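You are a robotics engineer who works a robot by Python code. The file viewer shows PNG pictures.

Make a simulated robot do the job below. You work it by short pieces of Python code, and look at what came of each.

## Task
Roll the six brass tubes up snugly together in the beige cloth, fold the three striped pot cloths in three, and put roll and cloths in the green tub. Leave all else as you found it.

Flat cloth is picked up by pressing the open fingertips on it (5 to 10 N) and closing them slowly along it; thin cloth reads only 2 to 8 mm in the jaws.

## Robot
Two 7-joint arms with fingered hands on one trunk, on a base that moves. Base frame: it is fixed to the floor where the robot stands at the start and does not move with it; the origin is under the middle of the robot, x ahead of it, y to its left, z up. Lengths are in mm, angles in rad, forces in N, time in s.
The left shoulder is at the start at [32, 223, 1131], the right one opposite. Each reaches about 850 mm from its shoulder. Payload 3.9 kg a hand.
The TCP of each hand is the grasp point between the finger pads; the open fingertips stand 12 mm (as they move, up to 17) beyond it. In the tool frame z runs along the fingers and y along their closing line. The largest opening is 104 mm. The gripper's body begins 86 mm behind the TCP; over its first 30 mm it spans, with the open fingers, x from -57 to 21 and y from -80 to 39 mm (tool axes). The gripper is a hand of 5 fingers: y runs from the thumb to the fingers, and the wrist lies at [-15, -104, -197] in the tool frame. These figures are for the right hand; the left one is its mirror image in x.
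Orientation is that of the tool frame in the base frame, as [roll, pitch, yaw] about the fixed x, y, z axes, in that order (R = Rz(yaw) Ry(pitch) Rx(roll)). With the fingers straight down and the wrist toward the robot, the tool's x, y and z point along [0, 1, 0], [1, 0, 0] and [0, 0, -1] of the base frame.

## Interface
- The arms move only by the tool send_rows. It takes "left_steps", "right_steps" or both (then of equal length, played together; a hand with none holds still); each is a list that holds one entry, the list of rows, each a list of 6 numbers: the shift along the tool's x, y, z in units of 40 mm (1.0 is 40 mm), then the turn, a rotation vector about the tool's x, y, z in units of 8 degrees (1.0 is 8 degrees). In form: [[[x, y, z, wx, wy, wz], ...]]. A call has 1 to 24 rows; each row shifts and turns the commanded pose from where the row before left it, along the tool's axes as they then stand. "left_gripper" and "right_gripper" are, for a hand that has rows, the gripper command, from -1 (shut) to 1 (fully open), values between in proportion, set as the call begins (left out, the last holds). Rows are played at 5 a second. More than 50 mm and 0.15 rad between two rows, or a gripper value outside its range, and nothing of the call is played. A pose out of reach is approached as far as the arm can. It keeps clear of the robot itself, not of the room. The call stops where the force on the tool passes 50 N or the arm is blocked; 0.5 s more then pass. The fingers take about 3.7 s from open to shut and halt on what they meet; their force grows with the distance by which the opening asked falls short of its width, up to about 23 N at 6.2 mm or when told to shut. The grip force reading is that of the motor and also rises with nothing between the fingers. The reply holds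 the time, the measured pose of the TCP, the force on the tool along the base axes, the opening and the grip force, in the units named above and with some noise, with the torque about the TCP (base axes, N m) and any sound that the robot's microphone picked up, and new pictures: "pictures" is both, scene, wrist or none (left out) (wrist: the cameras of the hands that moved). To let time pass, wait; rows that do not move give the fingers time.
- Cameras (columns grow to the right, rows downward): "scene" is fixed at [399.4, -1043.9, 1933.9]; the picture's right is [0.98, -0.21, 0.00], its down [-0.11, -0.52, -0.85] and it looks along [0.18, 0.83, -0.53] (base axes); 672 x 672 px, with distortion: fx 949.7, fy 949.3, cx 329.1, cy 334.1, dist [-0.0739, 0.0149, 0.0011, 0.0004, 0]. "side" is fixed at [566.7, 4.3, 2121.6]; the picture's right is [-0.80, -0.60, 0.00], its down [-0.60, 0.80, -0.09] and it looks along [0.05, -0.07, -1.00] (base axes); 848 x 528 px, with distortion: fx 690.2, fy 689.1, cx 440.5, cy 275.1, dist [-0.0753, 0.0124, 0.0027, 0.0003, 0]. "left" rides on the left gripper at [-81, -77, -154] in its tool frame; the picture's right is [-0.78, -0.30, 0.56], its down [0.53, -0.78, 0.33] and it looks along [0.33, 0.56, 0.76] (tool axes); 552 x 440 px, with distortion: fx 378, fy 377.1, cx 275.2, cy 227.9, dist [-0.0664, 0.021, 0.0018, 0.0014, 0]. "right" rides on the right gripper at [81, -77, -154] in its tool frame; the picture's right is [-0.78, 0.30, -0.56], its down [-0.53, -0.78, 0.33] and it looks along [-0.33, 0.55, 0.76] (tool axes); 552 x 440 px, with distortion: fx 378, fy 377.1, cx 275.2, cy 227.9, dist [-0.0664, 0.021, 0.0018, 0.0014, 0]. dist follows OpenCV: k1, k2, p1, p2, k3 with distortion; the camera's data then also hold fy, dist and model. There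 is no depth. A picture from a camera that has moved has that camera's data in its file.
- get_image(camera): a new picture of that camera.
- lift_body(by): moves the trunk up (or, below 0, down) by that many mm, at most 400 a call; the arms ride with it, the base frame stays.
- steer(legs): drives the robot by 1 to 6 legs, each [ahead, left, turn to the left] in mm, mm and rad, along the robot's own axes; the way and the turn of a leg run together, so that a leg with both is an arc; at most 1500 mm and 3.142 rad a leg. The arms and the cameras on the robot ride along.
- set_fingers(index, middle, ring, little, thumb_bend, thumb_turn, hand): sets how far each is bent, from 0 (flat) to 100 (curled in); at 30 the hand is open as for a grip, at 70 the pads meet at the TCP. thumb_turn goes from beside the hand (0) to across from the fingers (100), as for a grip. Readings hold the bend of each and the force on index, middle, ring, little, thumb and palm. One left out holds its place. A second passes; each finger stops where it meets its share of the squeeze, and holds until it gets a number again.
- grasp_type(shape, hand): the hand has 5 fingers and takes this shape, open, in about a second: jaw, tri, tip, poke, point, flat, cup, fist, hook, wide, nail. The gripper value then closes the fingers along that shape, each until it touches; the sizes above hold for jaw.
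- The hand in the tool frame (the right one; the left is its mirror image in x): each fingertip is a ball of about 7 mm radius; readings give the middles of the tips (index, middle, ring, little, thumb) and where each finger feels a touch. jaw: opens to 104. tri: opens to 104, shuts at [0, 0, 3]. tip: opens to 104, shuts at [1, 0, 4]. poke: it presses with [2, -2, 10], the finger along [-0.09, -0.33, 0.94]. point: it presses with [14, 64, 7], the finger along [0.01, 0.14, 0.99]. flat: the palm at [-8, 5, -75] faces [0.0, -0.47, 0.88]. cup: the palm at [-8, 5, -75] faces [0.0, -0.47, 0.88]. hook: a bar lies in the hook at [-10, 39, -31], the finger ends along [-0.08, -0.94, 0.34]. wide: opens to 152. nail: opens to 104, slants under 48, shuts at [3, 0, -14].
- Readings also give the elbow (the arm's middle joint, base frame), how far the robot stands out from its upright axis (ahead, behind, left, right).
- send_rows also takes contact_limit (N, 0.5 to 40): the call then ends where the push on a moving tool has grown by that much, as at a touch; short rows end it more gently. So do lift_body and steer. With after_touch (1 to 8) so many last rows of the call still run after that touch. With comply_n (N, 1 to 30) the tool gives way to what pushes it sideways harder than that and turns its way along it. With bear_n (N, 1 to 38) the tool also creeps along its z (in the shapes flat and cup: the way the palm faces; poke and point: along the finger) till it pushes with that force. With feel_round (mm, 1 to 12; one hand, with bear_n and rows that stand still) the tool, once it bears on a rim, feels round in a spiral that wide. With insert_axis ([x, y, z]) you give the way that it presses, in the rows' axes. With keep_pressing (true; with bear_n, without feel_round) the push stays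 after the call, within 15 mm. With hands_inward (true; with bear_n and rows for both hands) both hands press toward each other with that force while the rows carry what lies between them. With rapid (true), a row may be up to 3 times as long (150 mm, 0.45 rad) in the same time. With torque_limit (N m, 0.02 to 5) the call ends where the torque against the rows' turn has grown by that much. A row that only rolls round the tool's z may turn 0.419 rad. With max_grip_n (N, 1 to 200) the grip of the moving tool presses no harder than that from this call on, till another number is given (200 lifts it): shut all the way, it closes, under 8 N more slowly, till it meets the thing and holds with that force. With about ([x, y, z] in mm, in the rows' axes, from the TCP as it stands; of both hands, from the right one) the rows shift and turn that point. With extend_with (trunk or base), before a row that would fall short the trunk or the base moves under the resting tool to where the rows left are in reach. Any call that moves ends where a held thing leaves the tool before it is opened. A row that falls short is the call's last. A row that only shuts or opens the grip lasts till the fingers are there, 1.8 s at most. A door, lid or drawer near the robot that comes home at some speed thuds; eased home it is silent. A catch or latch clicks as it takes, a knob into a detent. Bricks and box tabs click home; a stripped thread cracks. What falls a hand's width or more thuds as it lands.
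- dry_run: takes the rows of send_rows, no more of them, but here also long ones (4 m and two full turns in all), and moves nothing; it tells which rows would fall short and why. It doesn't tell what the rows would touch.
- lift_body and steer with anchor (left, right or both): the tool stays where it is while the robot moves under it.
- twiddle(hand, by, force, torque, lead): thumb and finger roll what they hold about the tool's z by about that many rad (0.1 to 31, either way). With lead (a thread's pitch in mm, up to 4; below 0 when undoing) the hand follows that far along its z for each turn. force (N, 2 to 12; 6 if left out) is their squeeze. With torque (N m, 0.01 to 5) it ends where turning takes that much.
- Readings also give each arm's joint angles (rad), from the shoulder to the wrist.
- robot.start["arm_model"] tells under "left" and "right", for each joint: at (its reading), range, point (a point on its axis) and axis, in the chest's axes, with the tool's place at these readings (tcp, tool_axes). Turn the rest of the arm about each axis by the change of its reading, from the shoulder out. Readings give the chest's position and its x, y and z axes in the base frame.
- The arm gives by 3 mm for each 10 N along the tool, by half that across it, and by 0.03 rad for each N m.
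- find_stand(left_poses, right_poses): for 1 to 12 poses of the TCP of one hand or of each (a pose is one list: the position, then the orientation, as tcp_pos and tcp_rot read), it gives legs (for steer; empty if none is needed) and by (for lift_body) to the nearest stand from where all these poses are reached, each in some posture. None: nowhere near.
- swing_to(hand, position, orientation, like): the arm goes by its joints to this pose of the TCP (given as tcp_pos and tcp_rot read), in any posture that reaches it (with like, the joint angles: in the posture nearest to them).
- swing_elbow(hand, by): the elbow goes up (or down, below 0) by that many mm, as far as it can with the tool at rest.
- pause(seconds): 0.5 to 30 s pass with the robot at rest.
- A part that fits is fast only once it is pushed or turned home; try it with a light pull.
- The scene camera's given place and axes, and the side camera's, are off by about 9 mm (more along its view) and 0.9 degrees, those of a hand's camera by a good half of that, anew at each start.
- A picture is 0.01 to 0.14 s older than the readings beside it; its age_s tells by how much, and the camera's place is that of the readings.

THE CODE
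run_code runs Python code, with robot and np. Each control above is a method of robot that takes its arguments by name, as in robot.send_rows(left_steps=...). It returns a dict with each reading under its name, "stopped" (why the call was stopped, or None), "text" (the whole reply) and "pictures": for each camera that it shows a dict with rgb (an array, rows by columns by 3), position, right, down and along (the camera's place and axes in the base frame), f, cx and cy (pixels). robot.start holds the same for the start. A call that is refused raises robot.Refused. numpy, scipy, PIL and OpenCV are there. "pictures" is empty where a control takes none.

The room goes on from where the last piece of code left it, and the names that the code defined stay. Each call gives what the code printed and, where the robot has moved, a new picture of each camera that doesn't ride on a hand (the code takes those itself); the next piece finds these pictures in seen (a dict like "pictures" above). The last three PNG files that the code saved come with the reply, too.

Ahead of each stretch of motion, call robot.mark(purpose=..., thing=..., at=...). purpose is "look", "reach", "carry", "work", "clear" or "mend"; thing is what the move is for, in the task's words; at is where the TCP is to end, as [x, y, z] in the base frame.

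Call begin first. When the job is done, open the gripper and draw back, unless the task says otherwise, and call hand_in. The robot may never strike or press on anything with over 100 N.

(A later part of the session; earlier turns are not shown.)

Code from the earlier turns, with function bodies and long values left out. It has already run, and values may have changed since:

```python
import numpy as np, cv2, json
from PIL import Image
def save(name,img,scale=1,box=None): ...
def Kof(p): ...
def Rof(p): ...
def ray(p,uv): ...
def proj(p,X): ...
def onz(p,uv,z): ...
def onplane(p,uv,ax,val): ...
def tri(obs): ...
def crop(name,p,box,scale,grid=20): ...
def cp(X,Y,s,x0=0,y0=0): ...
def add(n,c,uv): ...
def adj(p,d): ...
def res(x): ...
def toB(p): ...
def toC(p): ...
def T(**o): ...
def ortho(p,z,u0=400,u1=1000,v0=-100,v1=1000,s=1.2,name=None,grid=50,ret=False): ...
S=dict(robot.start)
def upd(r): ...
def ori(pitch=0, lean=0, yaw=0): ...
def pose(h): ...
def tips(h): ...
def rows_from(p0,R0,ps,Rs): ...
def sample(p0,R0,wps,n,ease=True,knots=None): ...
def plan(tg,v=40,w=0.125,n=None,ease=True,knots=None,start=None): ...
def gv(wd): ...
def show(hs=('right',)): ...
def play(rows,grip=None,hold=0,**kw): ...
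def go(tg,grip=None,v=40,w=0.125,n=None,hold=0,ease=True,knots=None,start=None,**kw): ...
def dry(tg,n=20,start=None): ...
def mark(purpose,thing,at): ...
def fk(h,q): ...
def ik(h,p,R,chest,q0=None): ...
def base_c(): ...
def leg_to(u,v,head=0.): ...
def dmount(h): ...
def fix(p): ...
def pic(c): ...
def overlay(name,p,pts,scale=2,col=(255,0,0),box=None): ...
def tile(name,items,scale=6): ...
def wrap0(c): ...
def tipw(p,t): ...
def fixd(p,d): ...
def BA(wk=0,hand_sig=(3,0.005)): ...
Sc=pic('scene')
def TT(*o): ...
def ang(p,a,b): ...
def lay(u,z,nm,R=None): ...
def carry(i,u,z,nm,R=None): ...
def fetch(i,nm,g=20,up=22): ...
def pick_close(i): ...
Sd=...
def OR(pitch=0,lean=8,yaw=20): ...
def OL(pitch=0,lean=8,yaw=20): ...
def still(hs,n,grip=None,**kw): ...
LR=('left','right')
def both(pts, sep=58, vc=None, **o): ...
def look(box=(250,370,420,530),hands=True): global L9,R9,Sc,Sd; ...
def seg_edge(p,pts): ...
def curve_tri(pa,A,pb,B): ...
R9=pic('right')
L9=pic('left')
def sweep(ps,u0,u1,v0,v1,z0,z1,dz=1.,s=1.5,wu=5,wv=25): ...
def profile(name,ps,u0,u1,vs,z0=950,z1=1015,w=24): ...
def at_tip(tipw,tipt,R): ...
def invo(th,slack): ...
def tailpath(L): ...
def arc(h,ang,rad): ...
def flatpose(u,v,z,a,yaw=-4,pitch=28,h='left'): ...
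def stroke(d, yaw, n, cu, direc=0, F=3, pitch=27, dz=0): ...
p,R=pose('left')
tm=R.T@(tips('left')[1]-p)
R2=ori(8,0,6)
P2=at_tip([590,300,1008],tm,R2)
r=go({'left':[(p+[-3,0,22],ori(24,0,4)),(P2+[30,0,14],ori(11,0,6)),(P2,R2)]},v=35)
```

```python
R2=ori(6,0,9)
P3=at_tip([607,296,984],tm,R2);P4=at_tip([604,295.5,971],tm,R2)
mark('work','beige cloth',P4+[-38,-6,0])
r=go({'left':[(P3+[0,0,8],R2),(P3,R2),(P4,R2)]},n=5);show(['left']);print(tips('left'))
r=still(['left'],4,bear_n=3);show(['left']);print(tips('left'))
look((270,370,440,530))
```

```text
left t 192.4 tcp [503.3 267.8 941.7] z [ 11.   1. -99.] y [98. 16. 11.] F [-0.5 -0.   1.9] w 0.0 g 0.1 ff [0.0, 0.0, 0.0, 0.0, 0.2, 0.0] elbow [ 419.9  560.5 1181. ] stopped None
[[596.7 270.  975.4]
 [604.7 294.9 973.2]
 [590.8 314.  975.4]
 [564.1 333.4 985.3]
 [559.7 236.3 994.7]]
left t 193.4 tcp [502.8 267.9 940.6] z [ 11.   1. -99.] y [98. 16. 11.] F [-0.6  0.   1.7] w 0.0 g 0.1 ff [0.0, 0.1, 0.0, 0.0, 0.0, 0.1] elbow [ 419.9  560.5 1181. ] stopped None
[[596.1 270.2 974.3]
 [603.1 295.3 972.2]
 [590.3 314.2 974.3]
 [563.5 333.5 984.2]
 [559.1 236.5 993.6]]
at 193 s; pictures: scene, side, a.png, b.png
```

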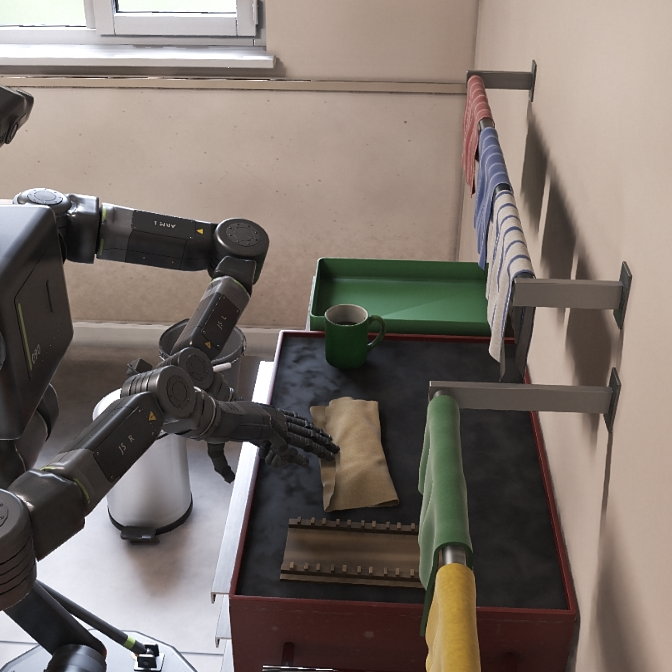

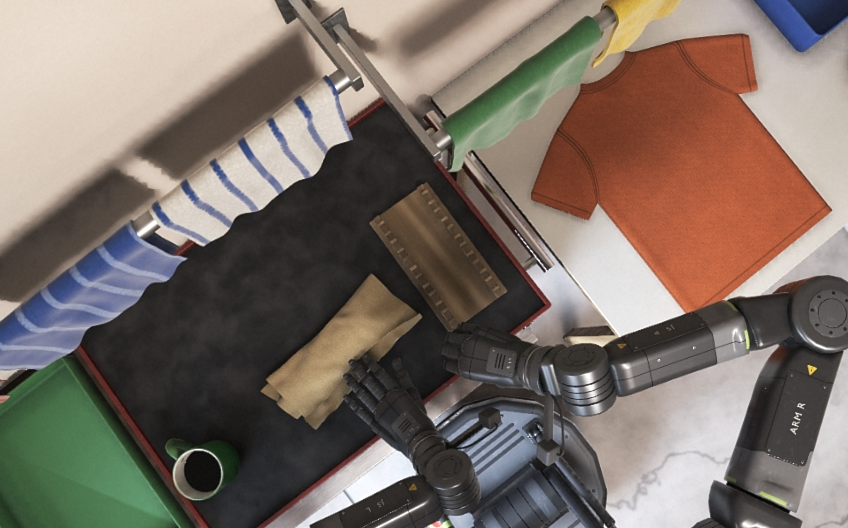

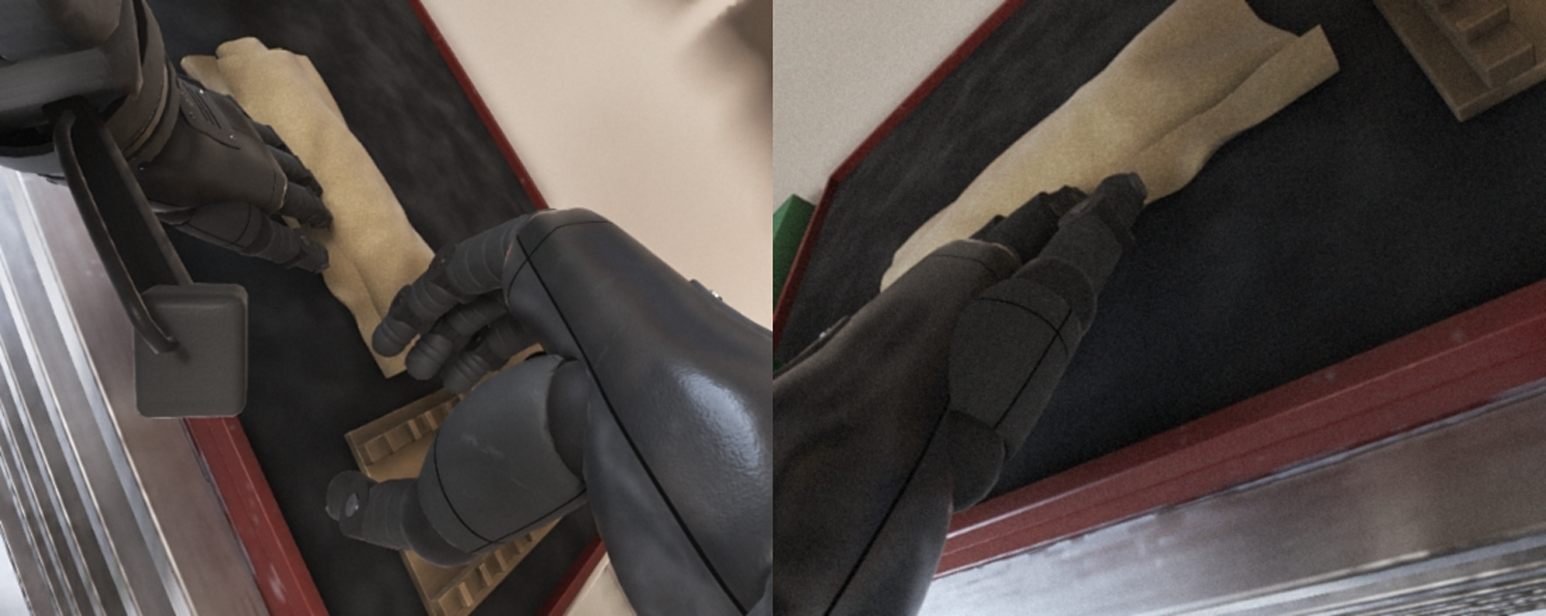

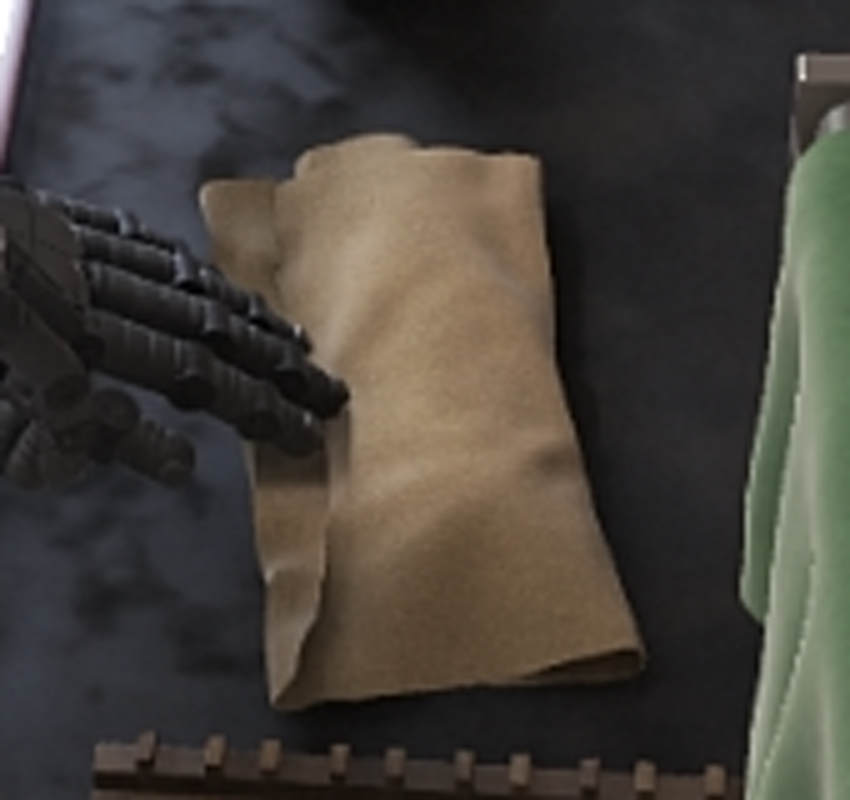

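```python
p,R=pose('left')
d9=np.array([np.cos(np.radians(9)),np.sin(np.radians(9)),0])
r=go({'left':[(p-6*d9-[0,0,4],R2),(p-36*d9-[0,0,4.5],R2)]},n=8,bear_n=3.5);show(['left']);print(tips('left'))
look((270,370,440,530))
ortho(Sd,975,480,760,130,480,s=2.6,name='c.png',grid=25)
```

```text
left t 195.4 tcp [468.2 262.8 939.3] z [  10.    2. -100.] y [98. 16. 10.] F [-0.1  0.3  0.4] w 0.0 g 0.0 ff [0.0, 0.1, 0.0, 0.0, 0.0, 0.1] elbow [ 419.1  548.9 1169. ] stopped None
[[561.8 264.8 972. ]
 [569.6 289.8 968.6]
 [556.  308.8 972.5]
 [529.3 328.1 982.9]
 [525.1 230.9 991.4]]
at 195 s; pictures: scene, side, a.png, b.png, c.png
```

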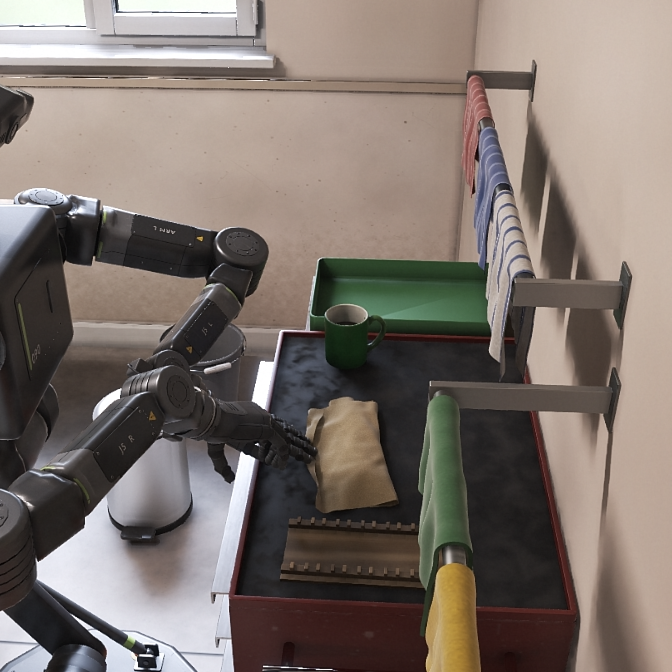

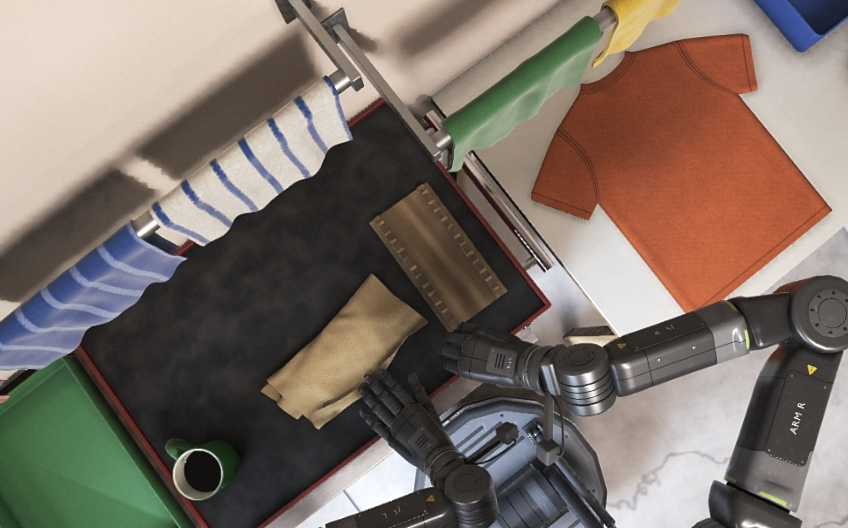

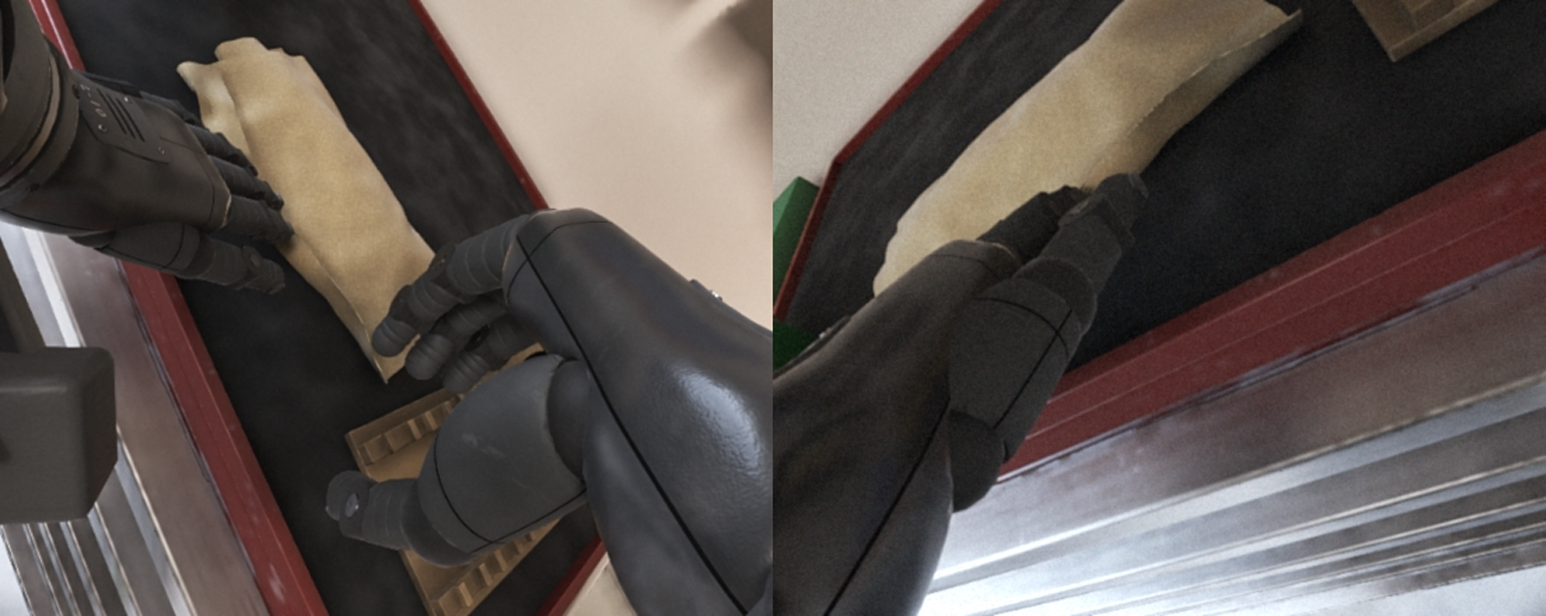

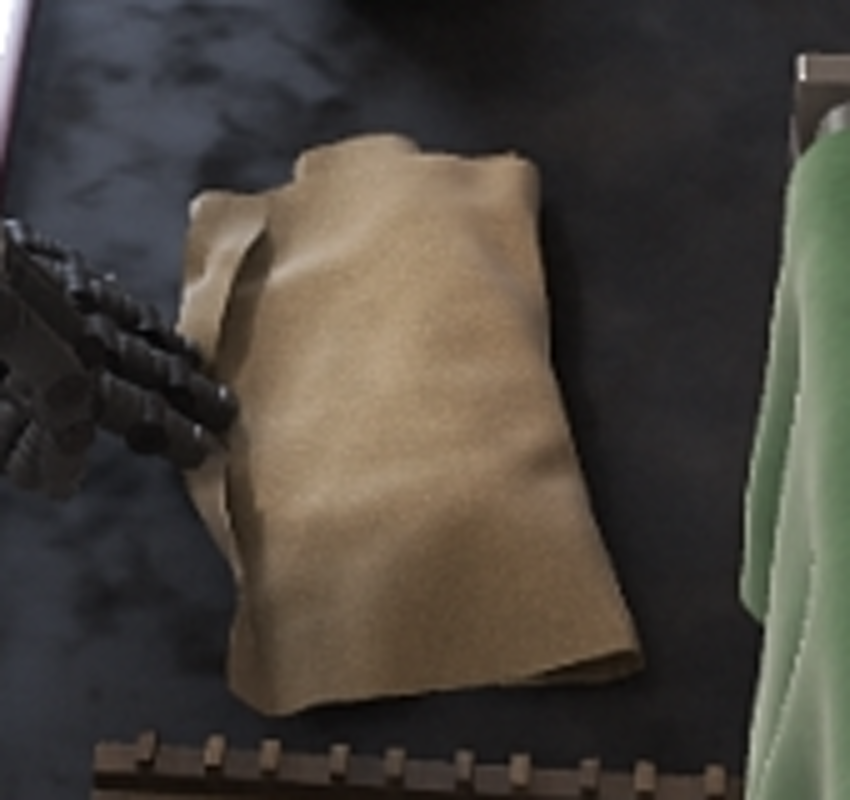

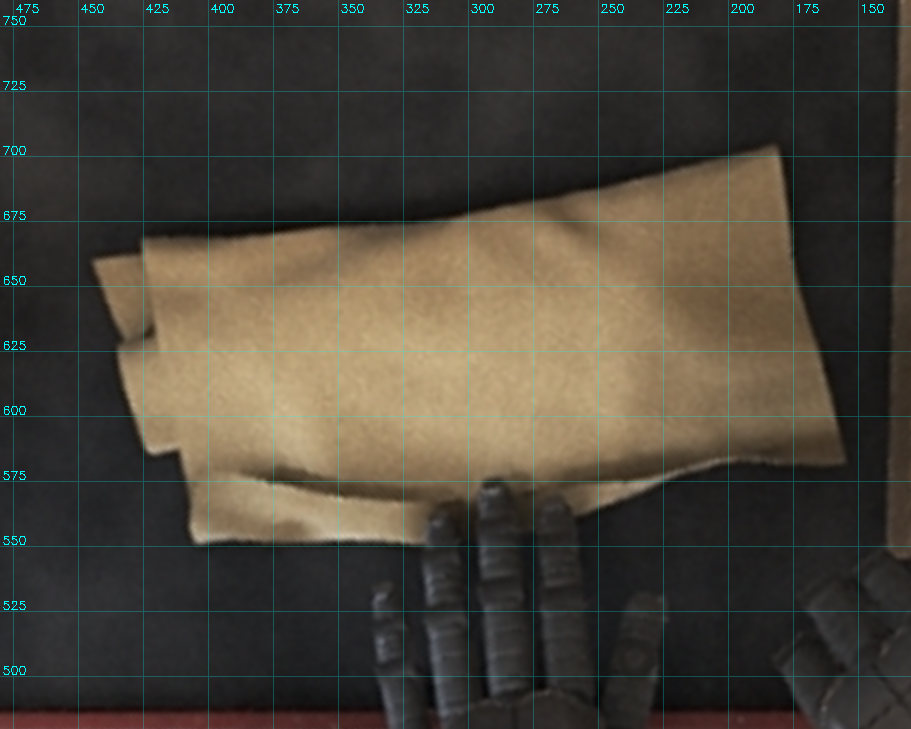

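```python
R2=ori(3,0,9)
pts=[[572,290.5,981],[588,294,980],[593,295,963.5]]
mark('work','beige cloth',at_tip([553,289,963.5],tm,R2))
r=go({'left':[(at_tip(q,tm,R2),R2) for q in pts]},n=6,hold=1);show(['left']);print(tips('left'))
p,R=pose('left')
r=go({'left':[(p-38*d9,R)]},n=7);show(['left']);print(tips('left'))
look((270,370,440,530))
ortho(Sd,975,480,760,130,480,s=2.6,name='c.png',grid=25)
```

```text
left t 197.3 tcp [491.8 267.  940.1] z [   6.    1. -100.] y [99. 16.  6.] F [-0.2  0.1  2.3] w 0.0 g 0.1 ff [0.0, 0.0, 0.0, 0.0, 0.1, 0.0] elbow [ 417.2  562.9 1172. ] stopped None
[[586.6 269.4 969.5]
 [594.1 294.  967.3]
 [580.7 313.4 969.7]
 [554.4 332.8 980.8]
 [550.5 235.7 990.6]]
left t 199.1 tcp [454.3 261.1 940.8] z [   6.    1. -100.] y [99. 15.  6.] F [0.9 0.4 3.4] w 0.0 g 0.1 ff [0.0, 0.2, 0.1, 0.0, 0.0, 0.0] elbow [ 416.9  549.3 1164. ] stopped None
[[549.  263.2 970.3]
 [555.8 288.2 967.5]
 [543.3 307.3 970.5]
 [517.  326.7 981.6]
 [512.9 229.7 991.3]]
at 199 s; pictures: scene, side, a.png, b.png, c.png
```

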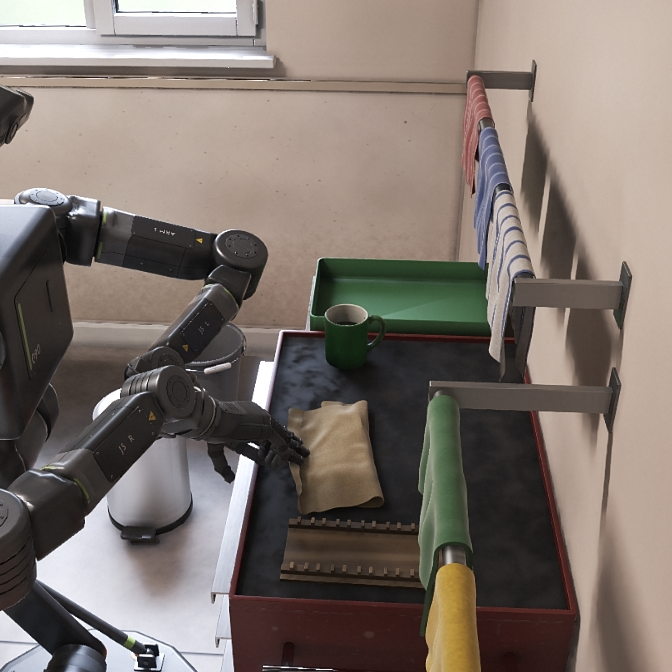

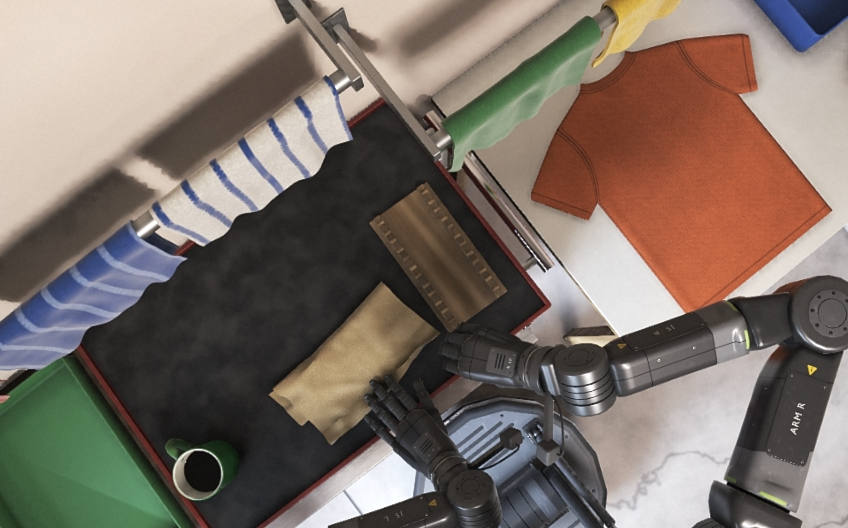

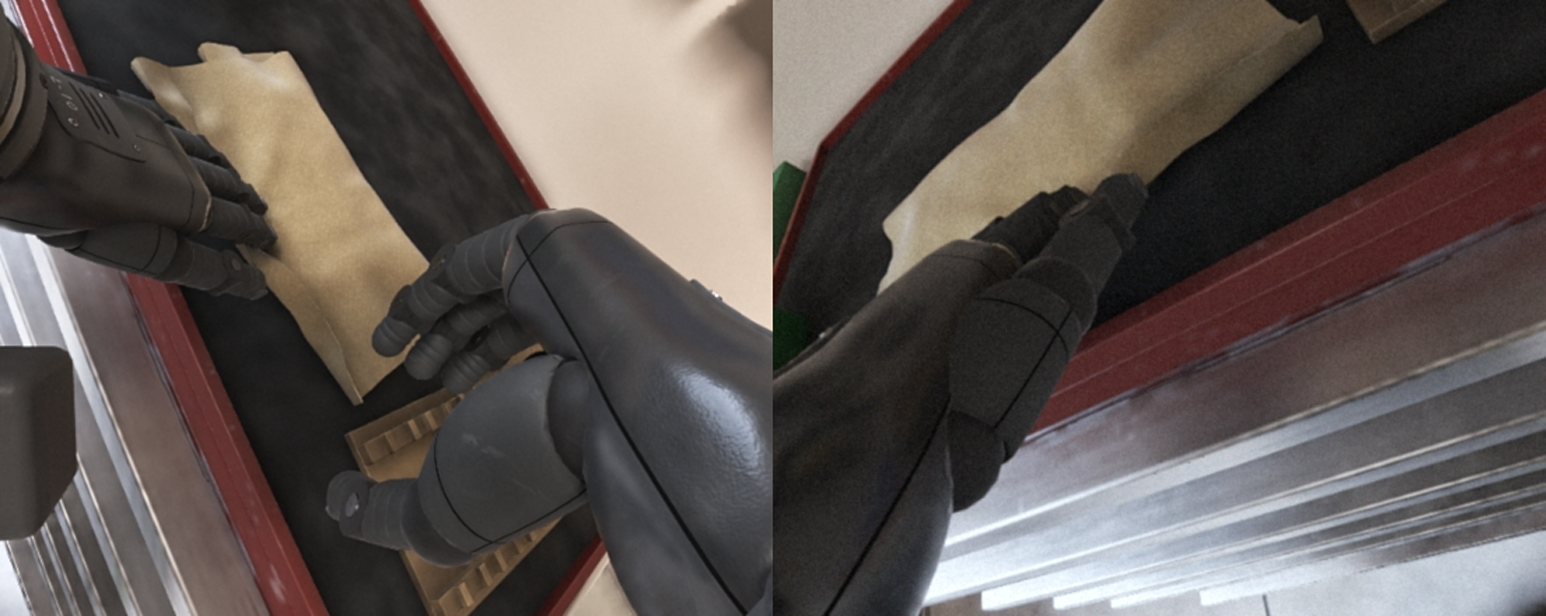

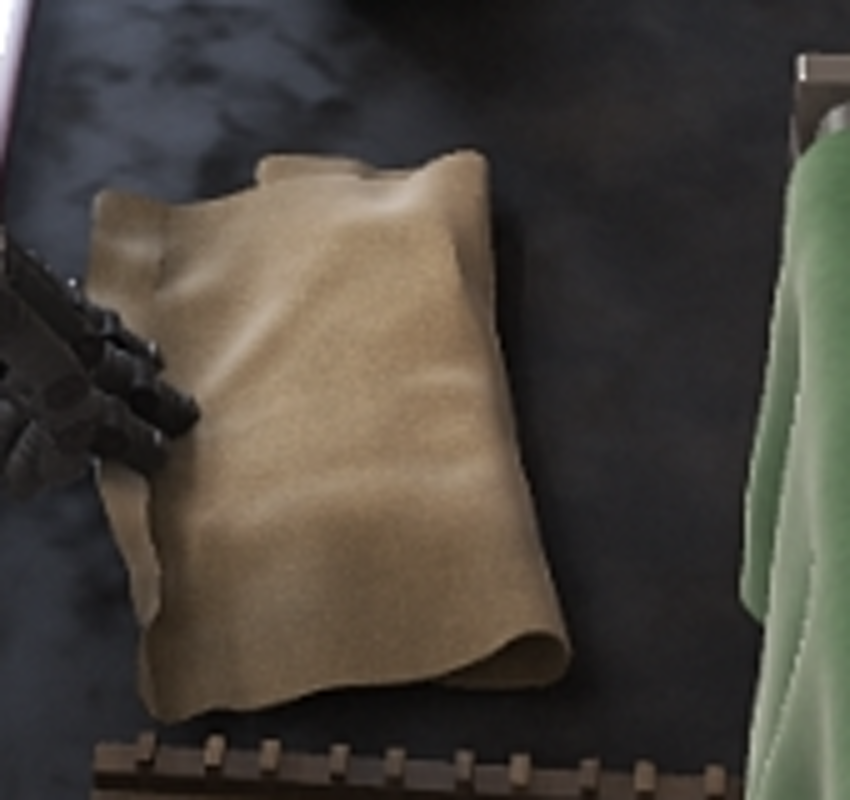

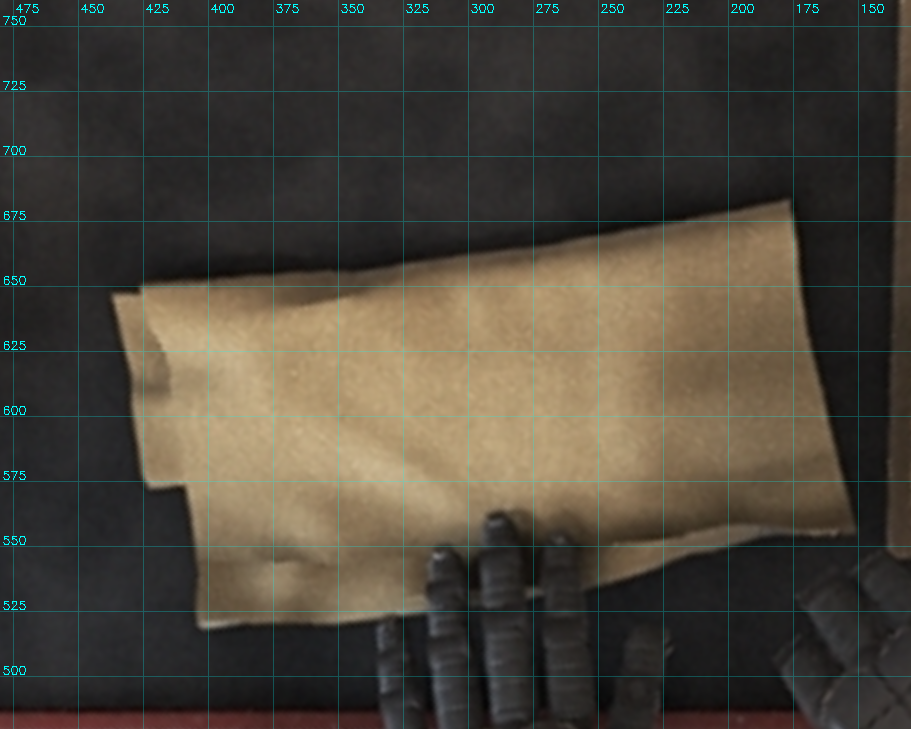

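```python
profile('a.png',[Sc,Sd],540,710,[210,250,290,330,370],z1=1000)
profile('b.png',[R9,Sd,Sc],540,710,[250,290,330,370,405],z1=1000)
ortho(R9,978,500,720,130,480,s=2.6,name='c.png',grid=25);A=np.array(Image.open('c.png'))
ortho(Sc,978,500,720,130,480,s=2.6,name='c.png',grid=25);B=np.array(Image.open('c.png'))
Image.fromarray(np.vstack([A,B])).save('c.png')
```

```text
at 199 s; pictures: a.png, b.png, c.png
```

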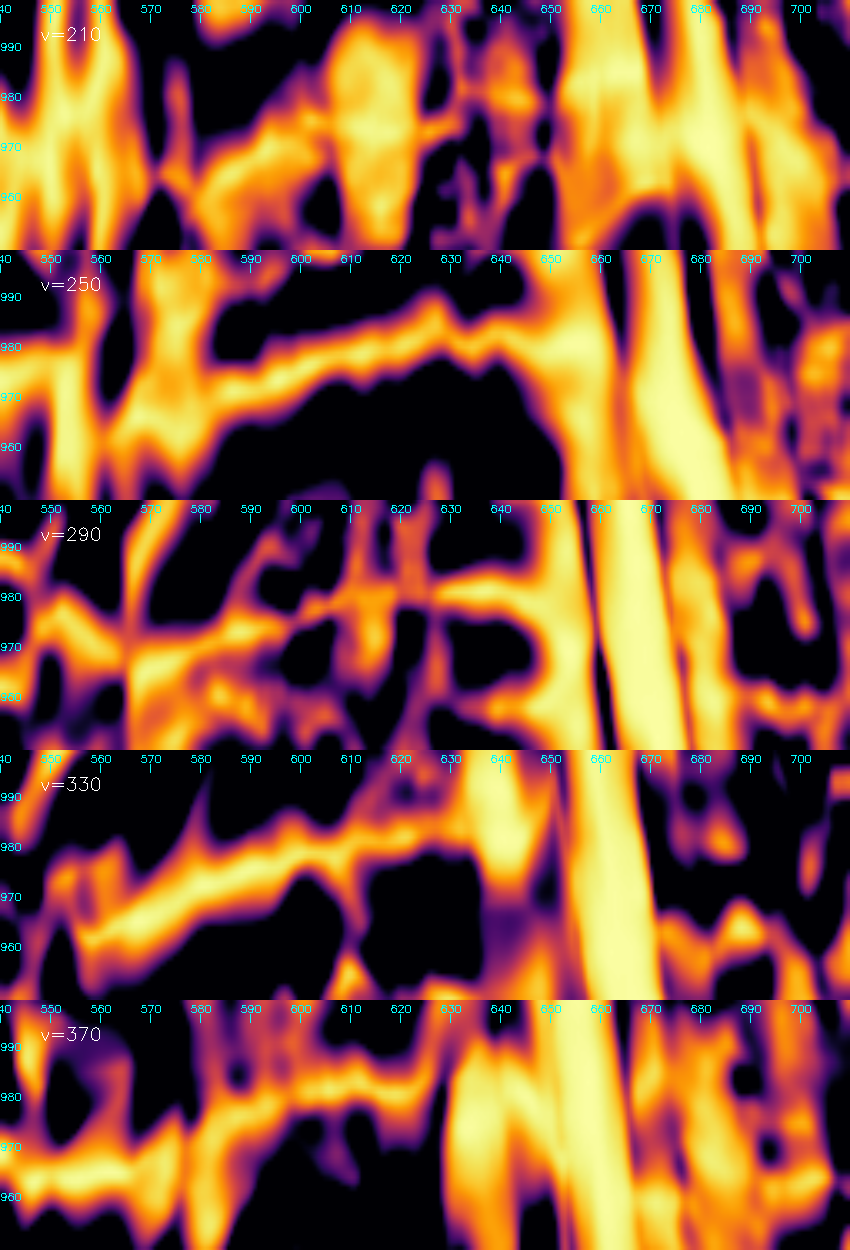

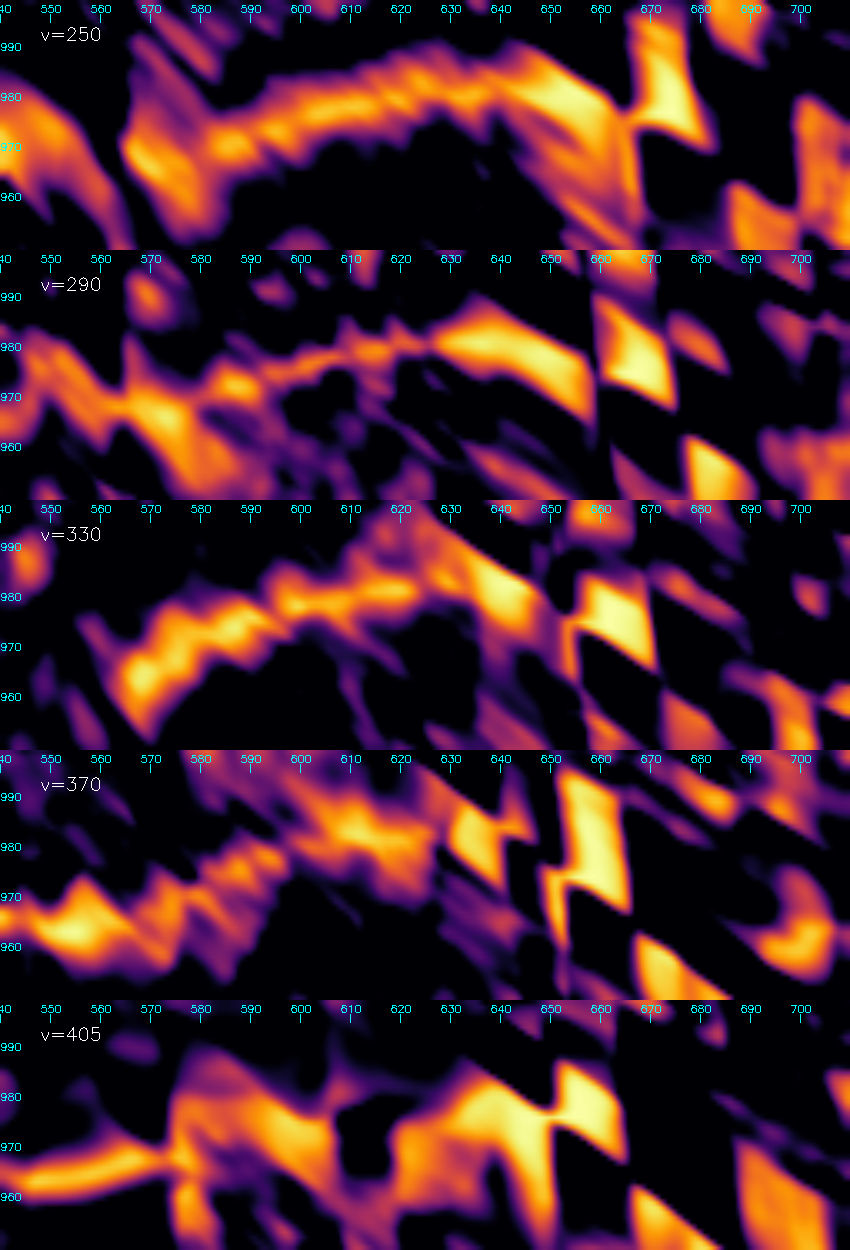

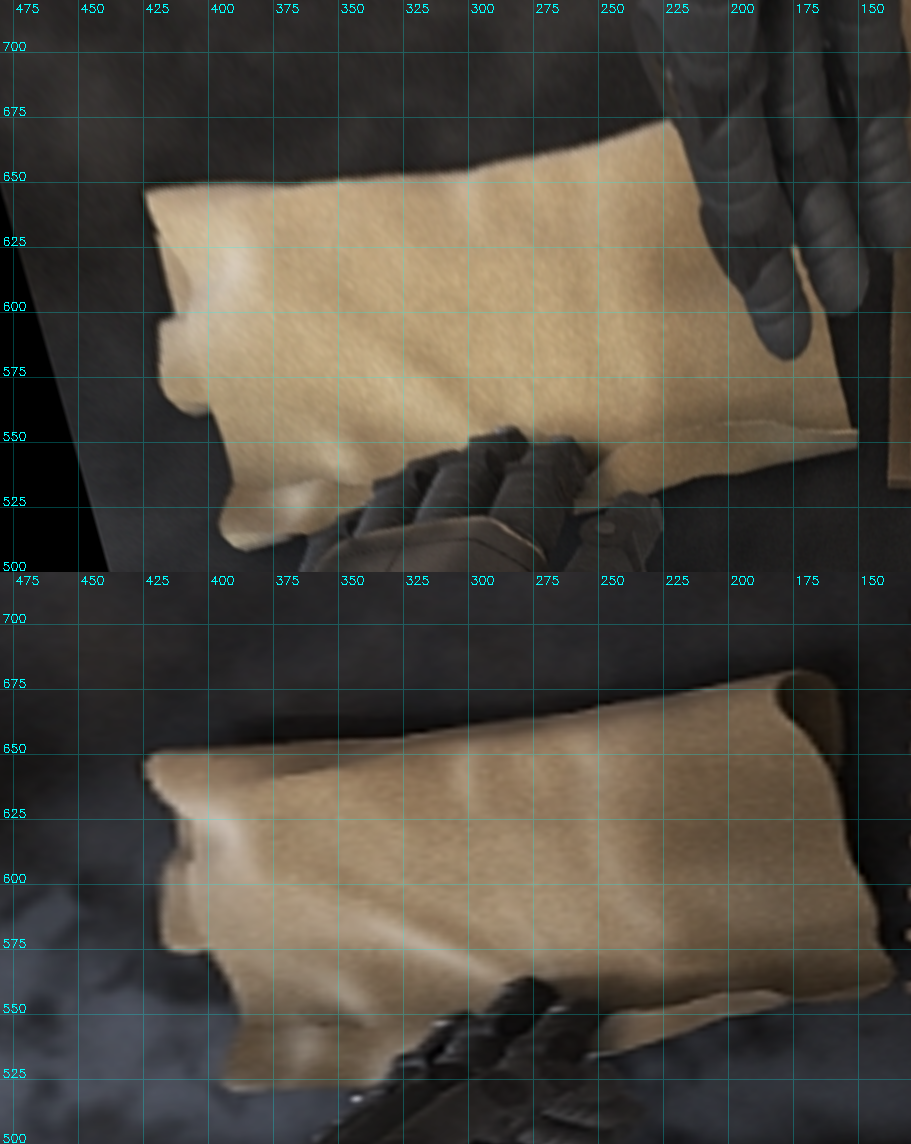

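```python
p,R=pose('left')
RL=ori(3,0,-18);RRp=OR(0,1,9)
tg={'left':[(p+[0,3,20],R),(at_tip([535,350,1000],tm,ori(3,0,-6)),ori(3,0,-6)),(at_tip([520,405,1000],tm,RL),RL),(at_tip([520,405,1000],tm,RL),RL)],
    'right':[([492,145,1066],ori(8,0,39)),([515,200,1050],ori(4,0,25)),([540,272,1010],RRp),([541,279,990],RRp)]}
dry(tg,n=14)
mark('reach','beige cloth',[541,279,973])
r=go(tg,{'right':26},n=14,knots=None);show(LR);print(tips('right'))
look((250,370,420,530))
ortho(R9,966,490,640,200,380,s=5,name='c.png',grid=10)
```

```text
left hand would fall short: row 11, 12 (row 11: joint 4 at its end (1 is at the shoulder); short by 18.0 mm and 0.035 rad; the last pose is in reach with the trunk moved by -300.0 mm; with extend_with the robot looks for a place from which the rows are in reach)
left fingertips at the last pose, as now bent (base frame): [[589.0, 236.0, 1003.0], [610.0, 250.0, 999.0], [614.0, 272.0, 1002.0], [608.0, 304.0, 1013.0], [539.0, 236.0, 1024.0]]
right fingertips at the last pose, as now bent (base frame): [[628.0, 126.0, 986.0], [626.0, 109.0, 986.0], [624.0, 93.0, 990.0], [624.0, 77.0, 1001.0], [566.0, 127.0, 987.0]]
left t 202.5 tcp [423.4 390.2 973.4] z [   4.   -2. -100.] y [ 98. -18.   5.] F [0.2 0.2 0.4] w 0.0 g 0.0 ff [0.0, 0.0, 0.1, 0.0, 0.0, 0.0] elbow [ 337.6  724.4 1218. ] stopped None
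right t 202.5 tcp [ 540.2  269.  1014.5] z [   0.    1. -100.] y [98. 18.  1.] F [ 0.2  0.2 -0.1] w 25.2 g 0.0 ff [0.0, 0.0, 0.0, 0.1, 0.1, 0.0] elbow [ 417.4  -69.6 1226. ] stopped None
[[ 558.6  279.  1010.7]
 [ 561.6  262.1 1010.8]
 [ 566.3  246.6 1013.2]
 [ 570.3  230.7 1025.9]
 [ 519.4  264.9 1011.2]]
at 202 s; pictures: scene, side, a.png, b.png, c.png
```

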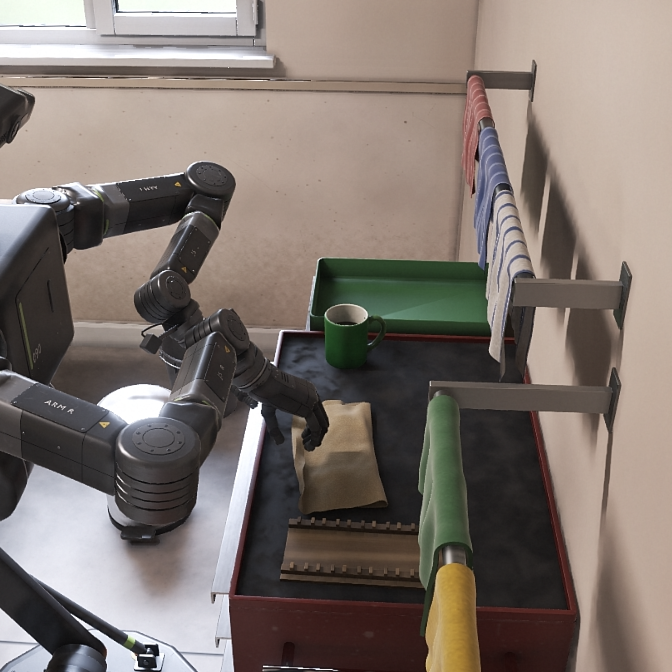

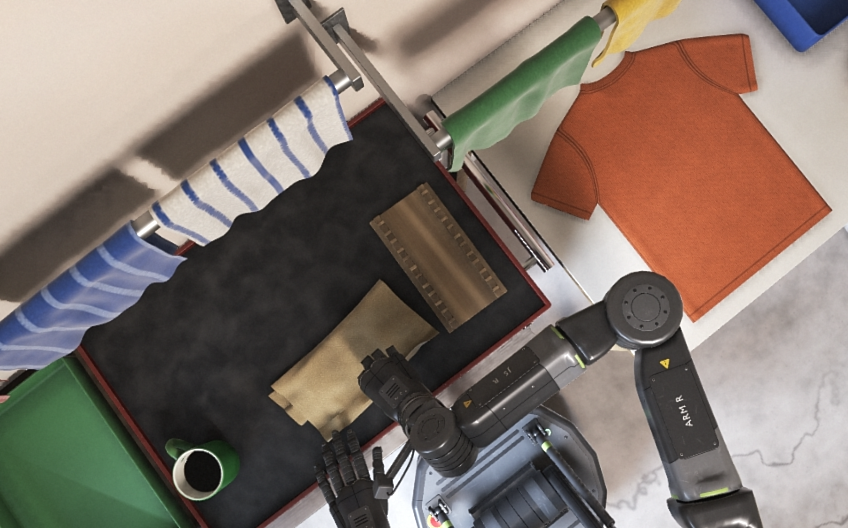

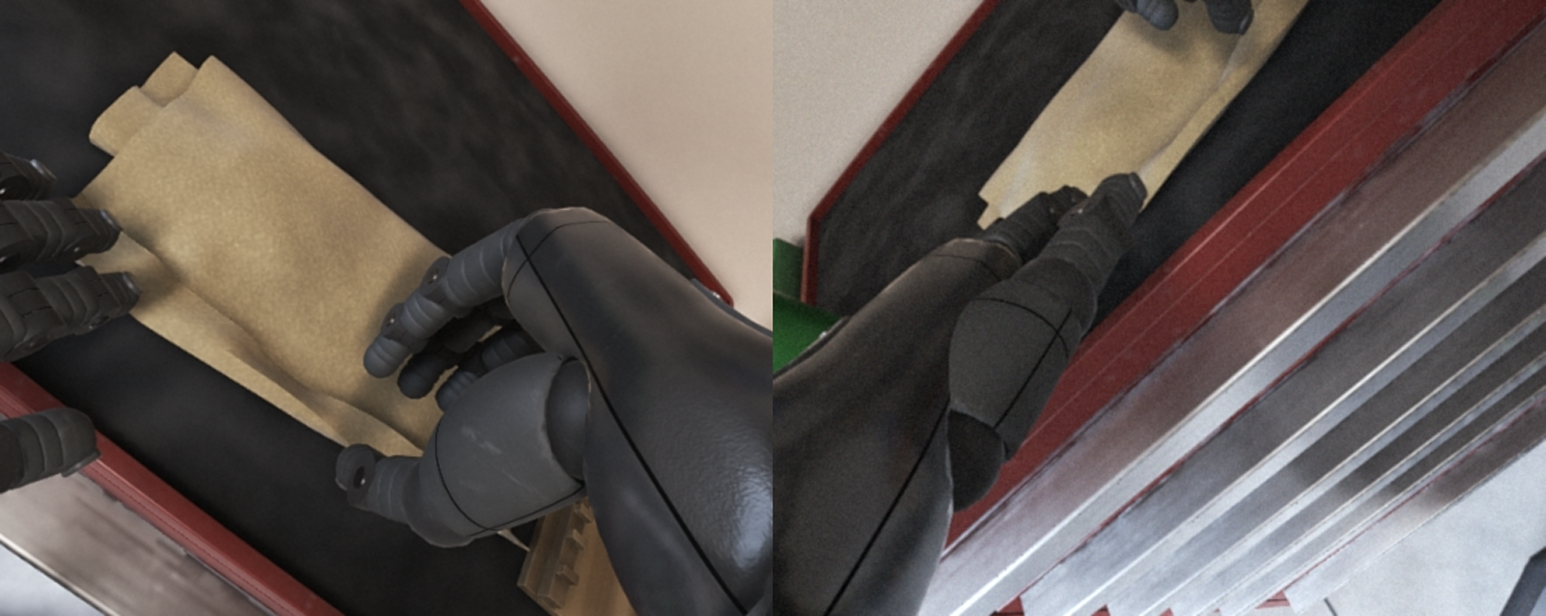

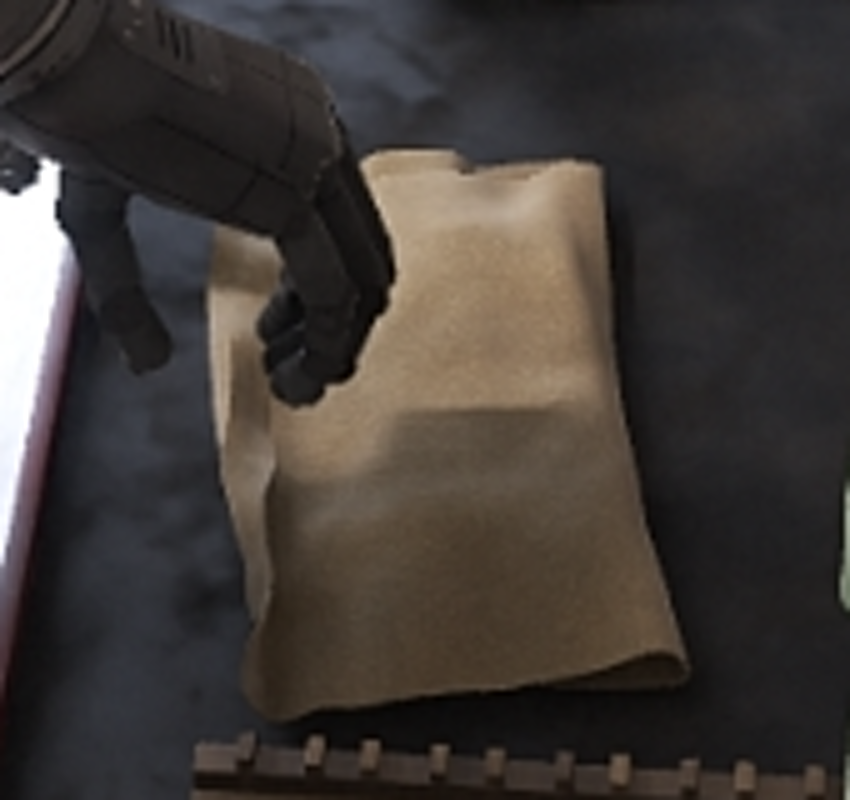

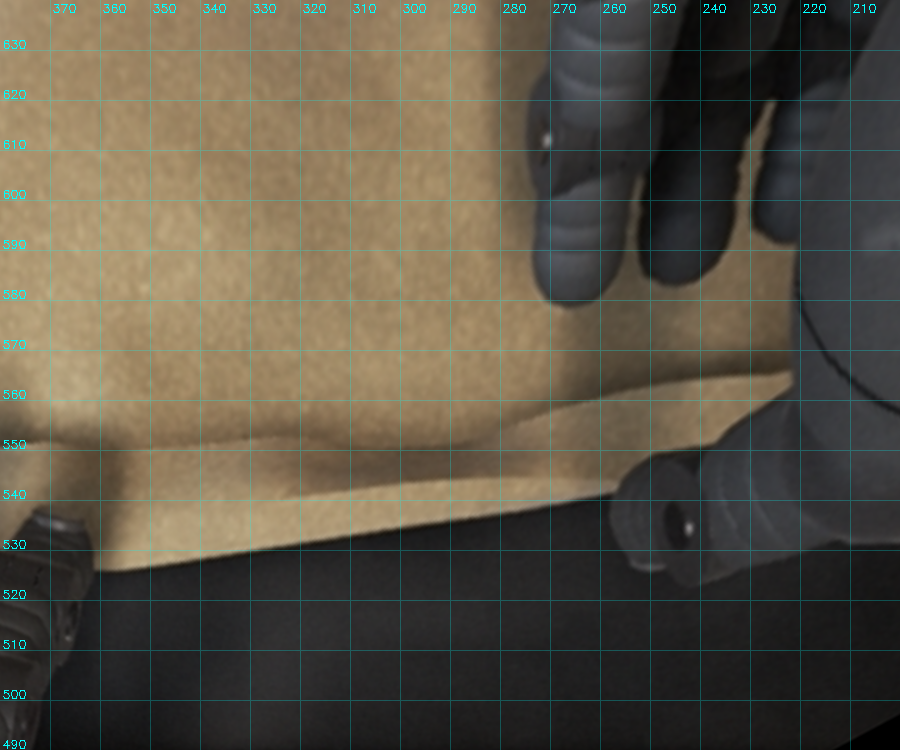

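```python
mark('reach','beige cloth',[548,281,972])
r=go({'right':[([548,280,992],RRp),([548.5,281,973.5],RRp)]},n=4);show(['right'])
r=still(['right'],3,bear_n=4.5);show(['right'])
r=still(['right'],7,{'right':0},bear_n=4.5);show(['right']);print(tips('right'))
look((250,370,420,530))
```

```text
right t 203.7 tcp [548.3 282.  974.1] z [  -1.    2. -100.] y [99. 16. -0.] F [-0.   0.1  0.1] w 25.2 g 0.0 ff [0.1, 0.0, 0.0, 0.0, 0.1, 0.0] elbow [ 419.4  -54.5 1204. ] stopped None
right t 204.6 tcp [548.7 281.6 972.3] z [  -0.    2. -100.] y [99. 16. -0.] F [-0.7  0.1  6. ] w 25.3 g 0.0 ff [0.0, 0.0, 0.1, 0.1, 3.9, 0.0] elbow [ 419.4  -54.5 1202. ] stopped None
right t 207.6 tcp [548.2 281.5 972.4] z [  -0.    2. -100.] y [99. 16. -0.] F [-0.7 -0.5  4.4] w 0.0 g 22.8 ff [0.0, 0.1, 0.0, 0.1, 2.7, 0.0] elbow [ 419.4  -54.5 1202. ] stopped None
[[550.2 289.3 968.8]
 [552.6 271.1 968. ]
 [551.6 255.1 971.6]
 [557.5 239.  983.9]
 [542.3 280.1 967.8]]
at 208 s; pictures: scene, side, a.png, b.png
```

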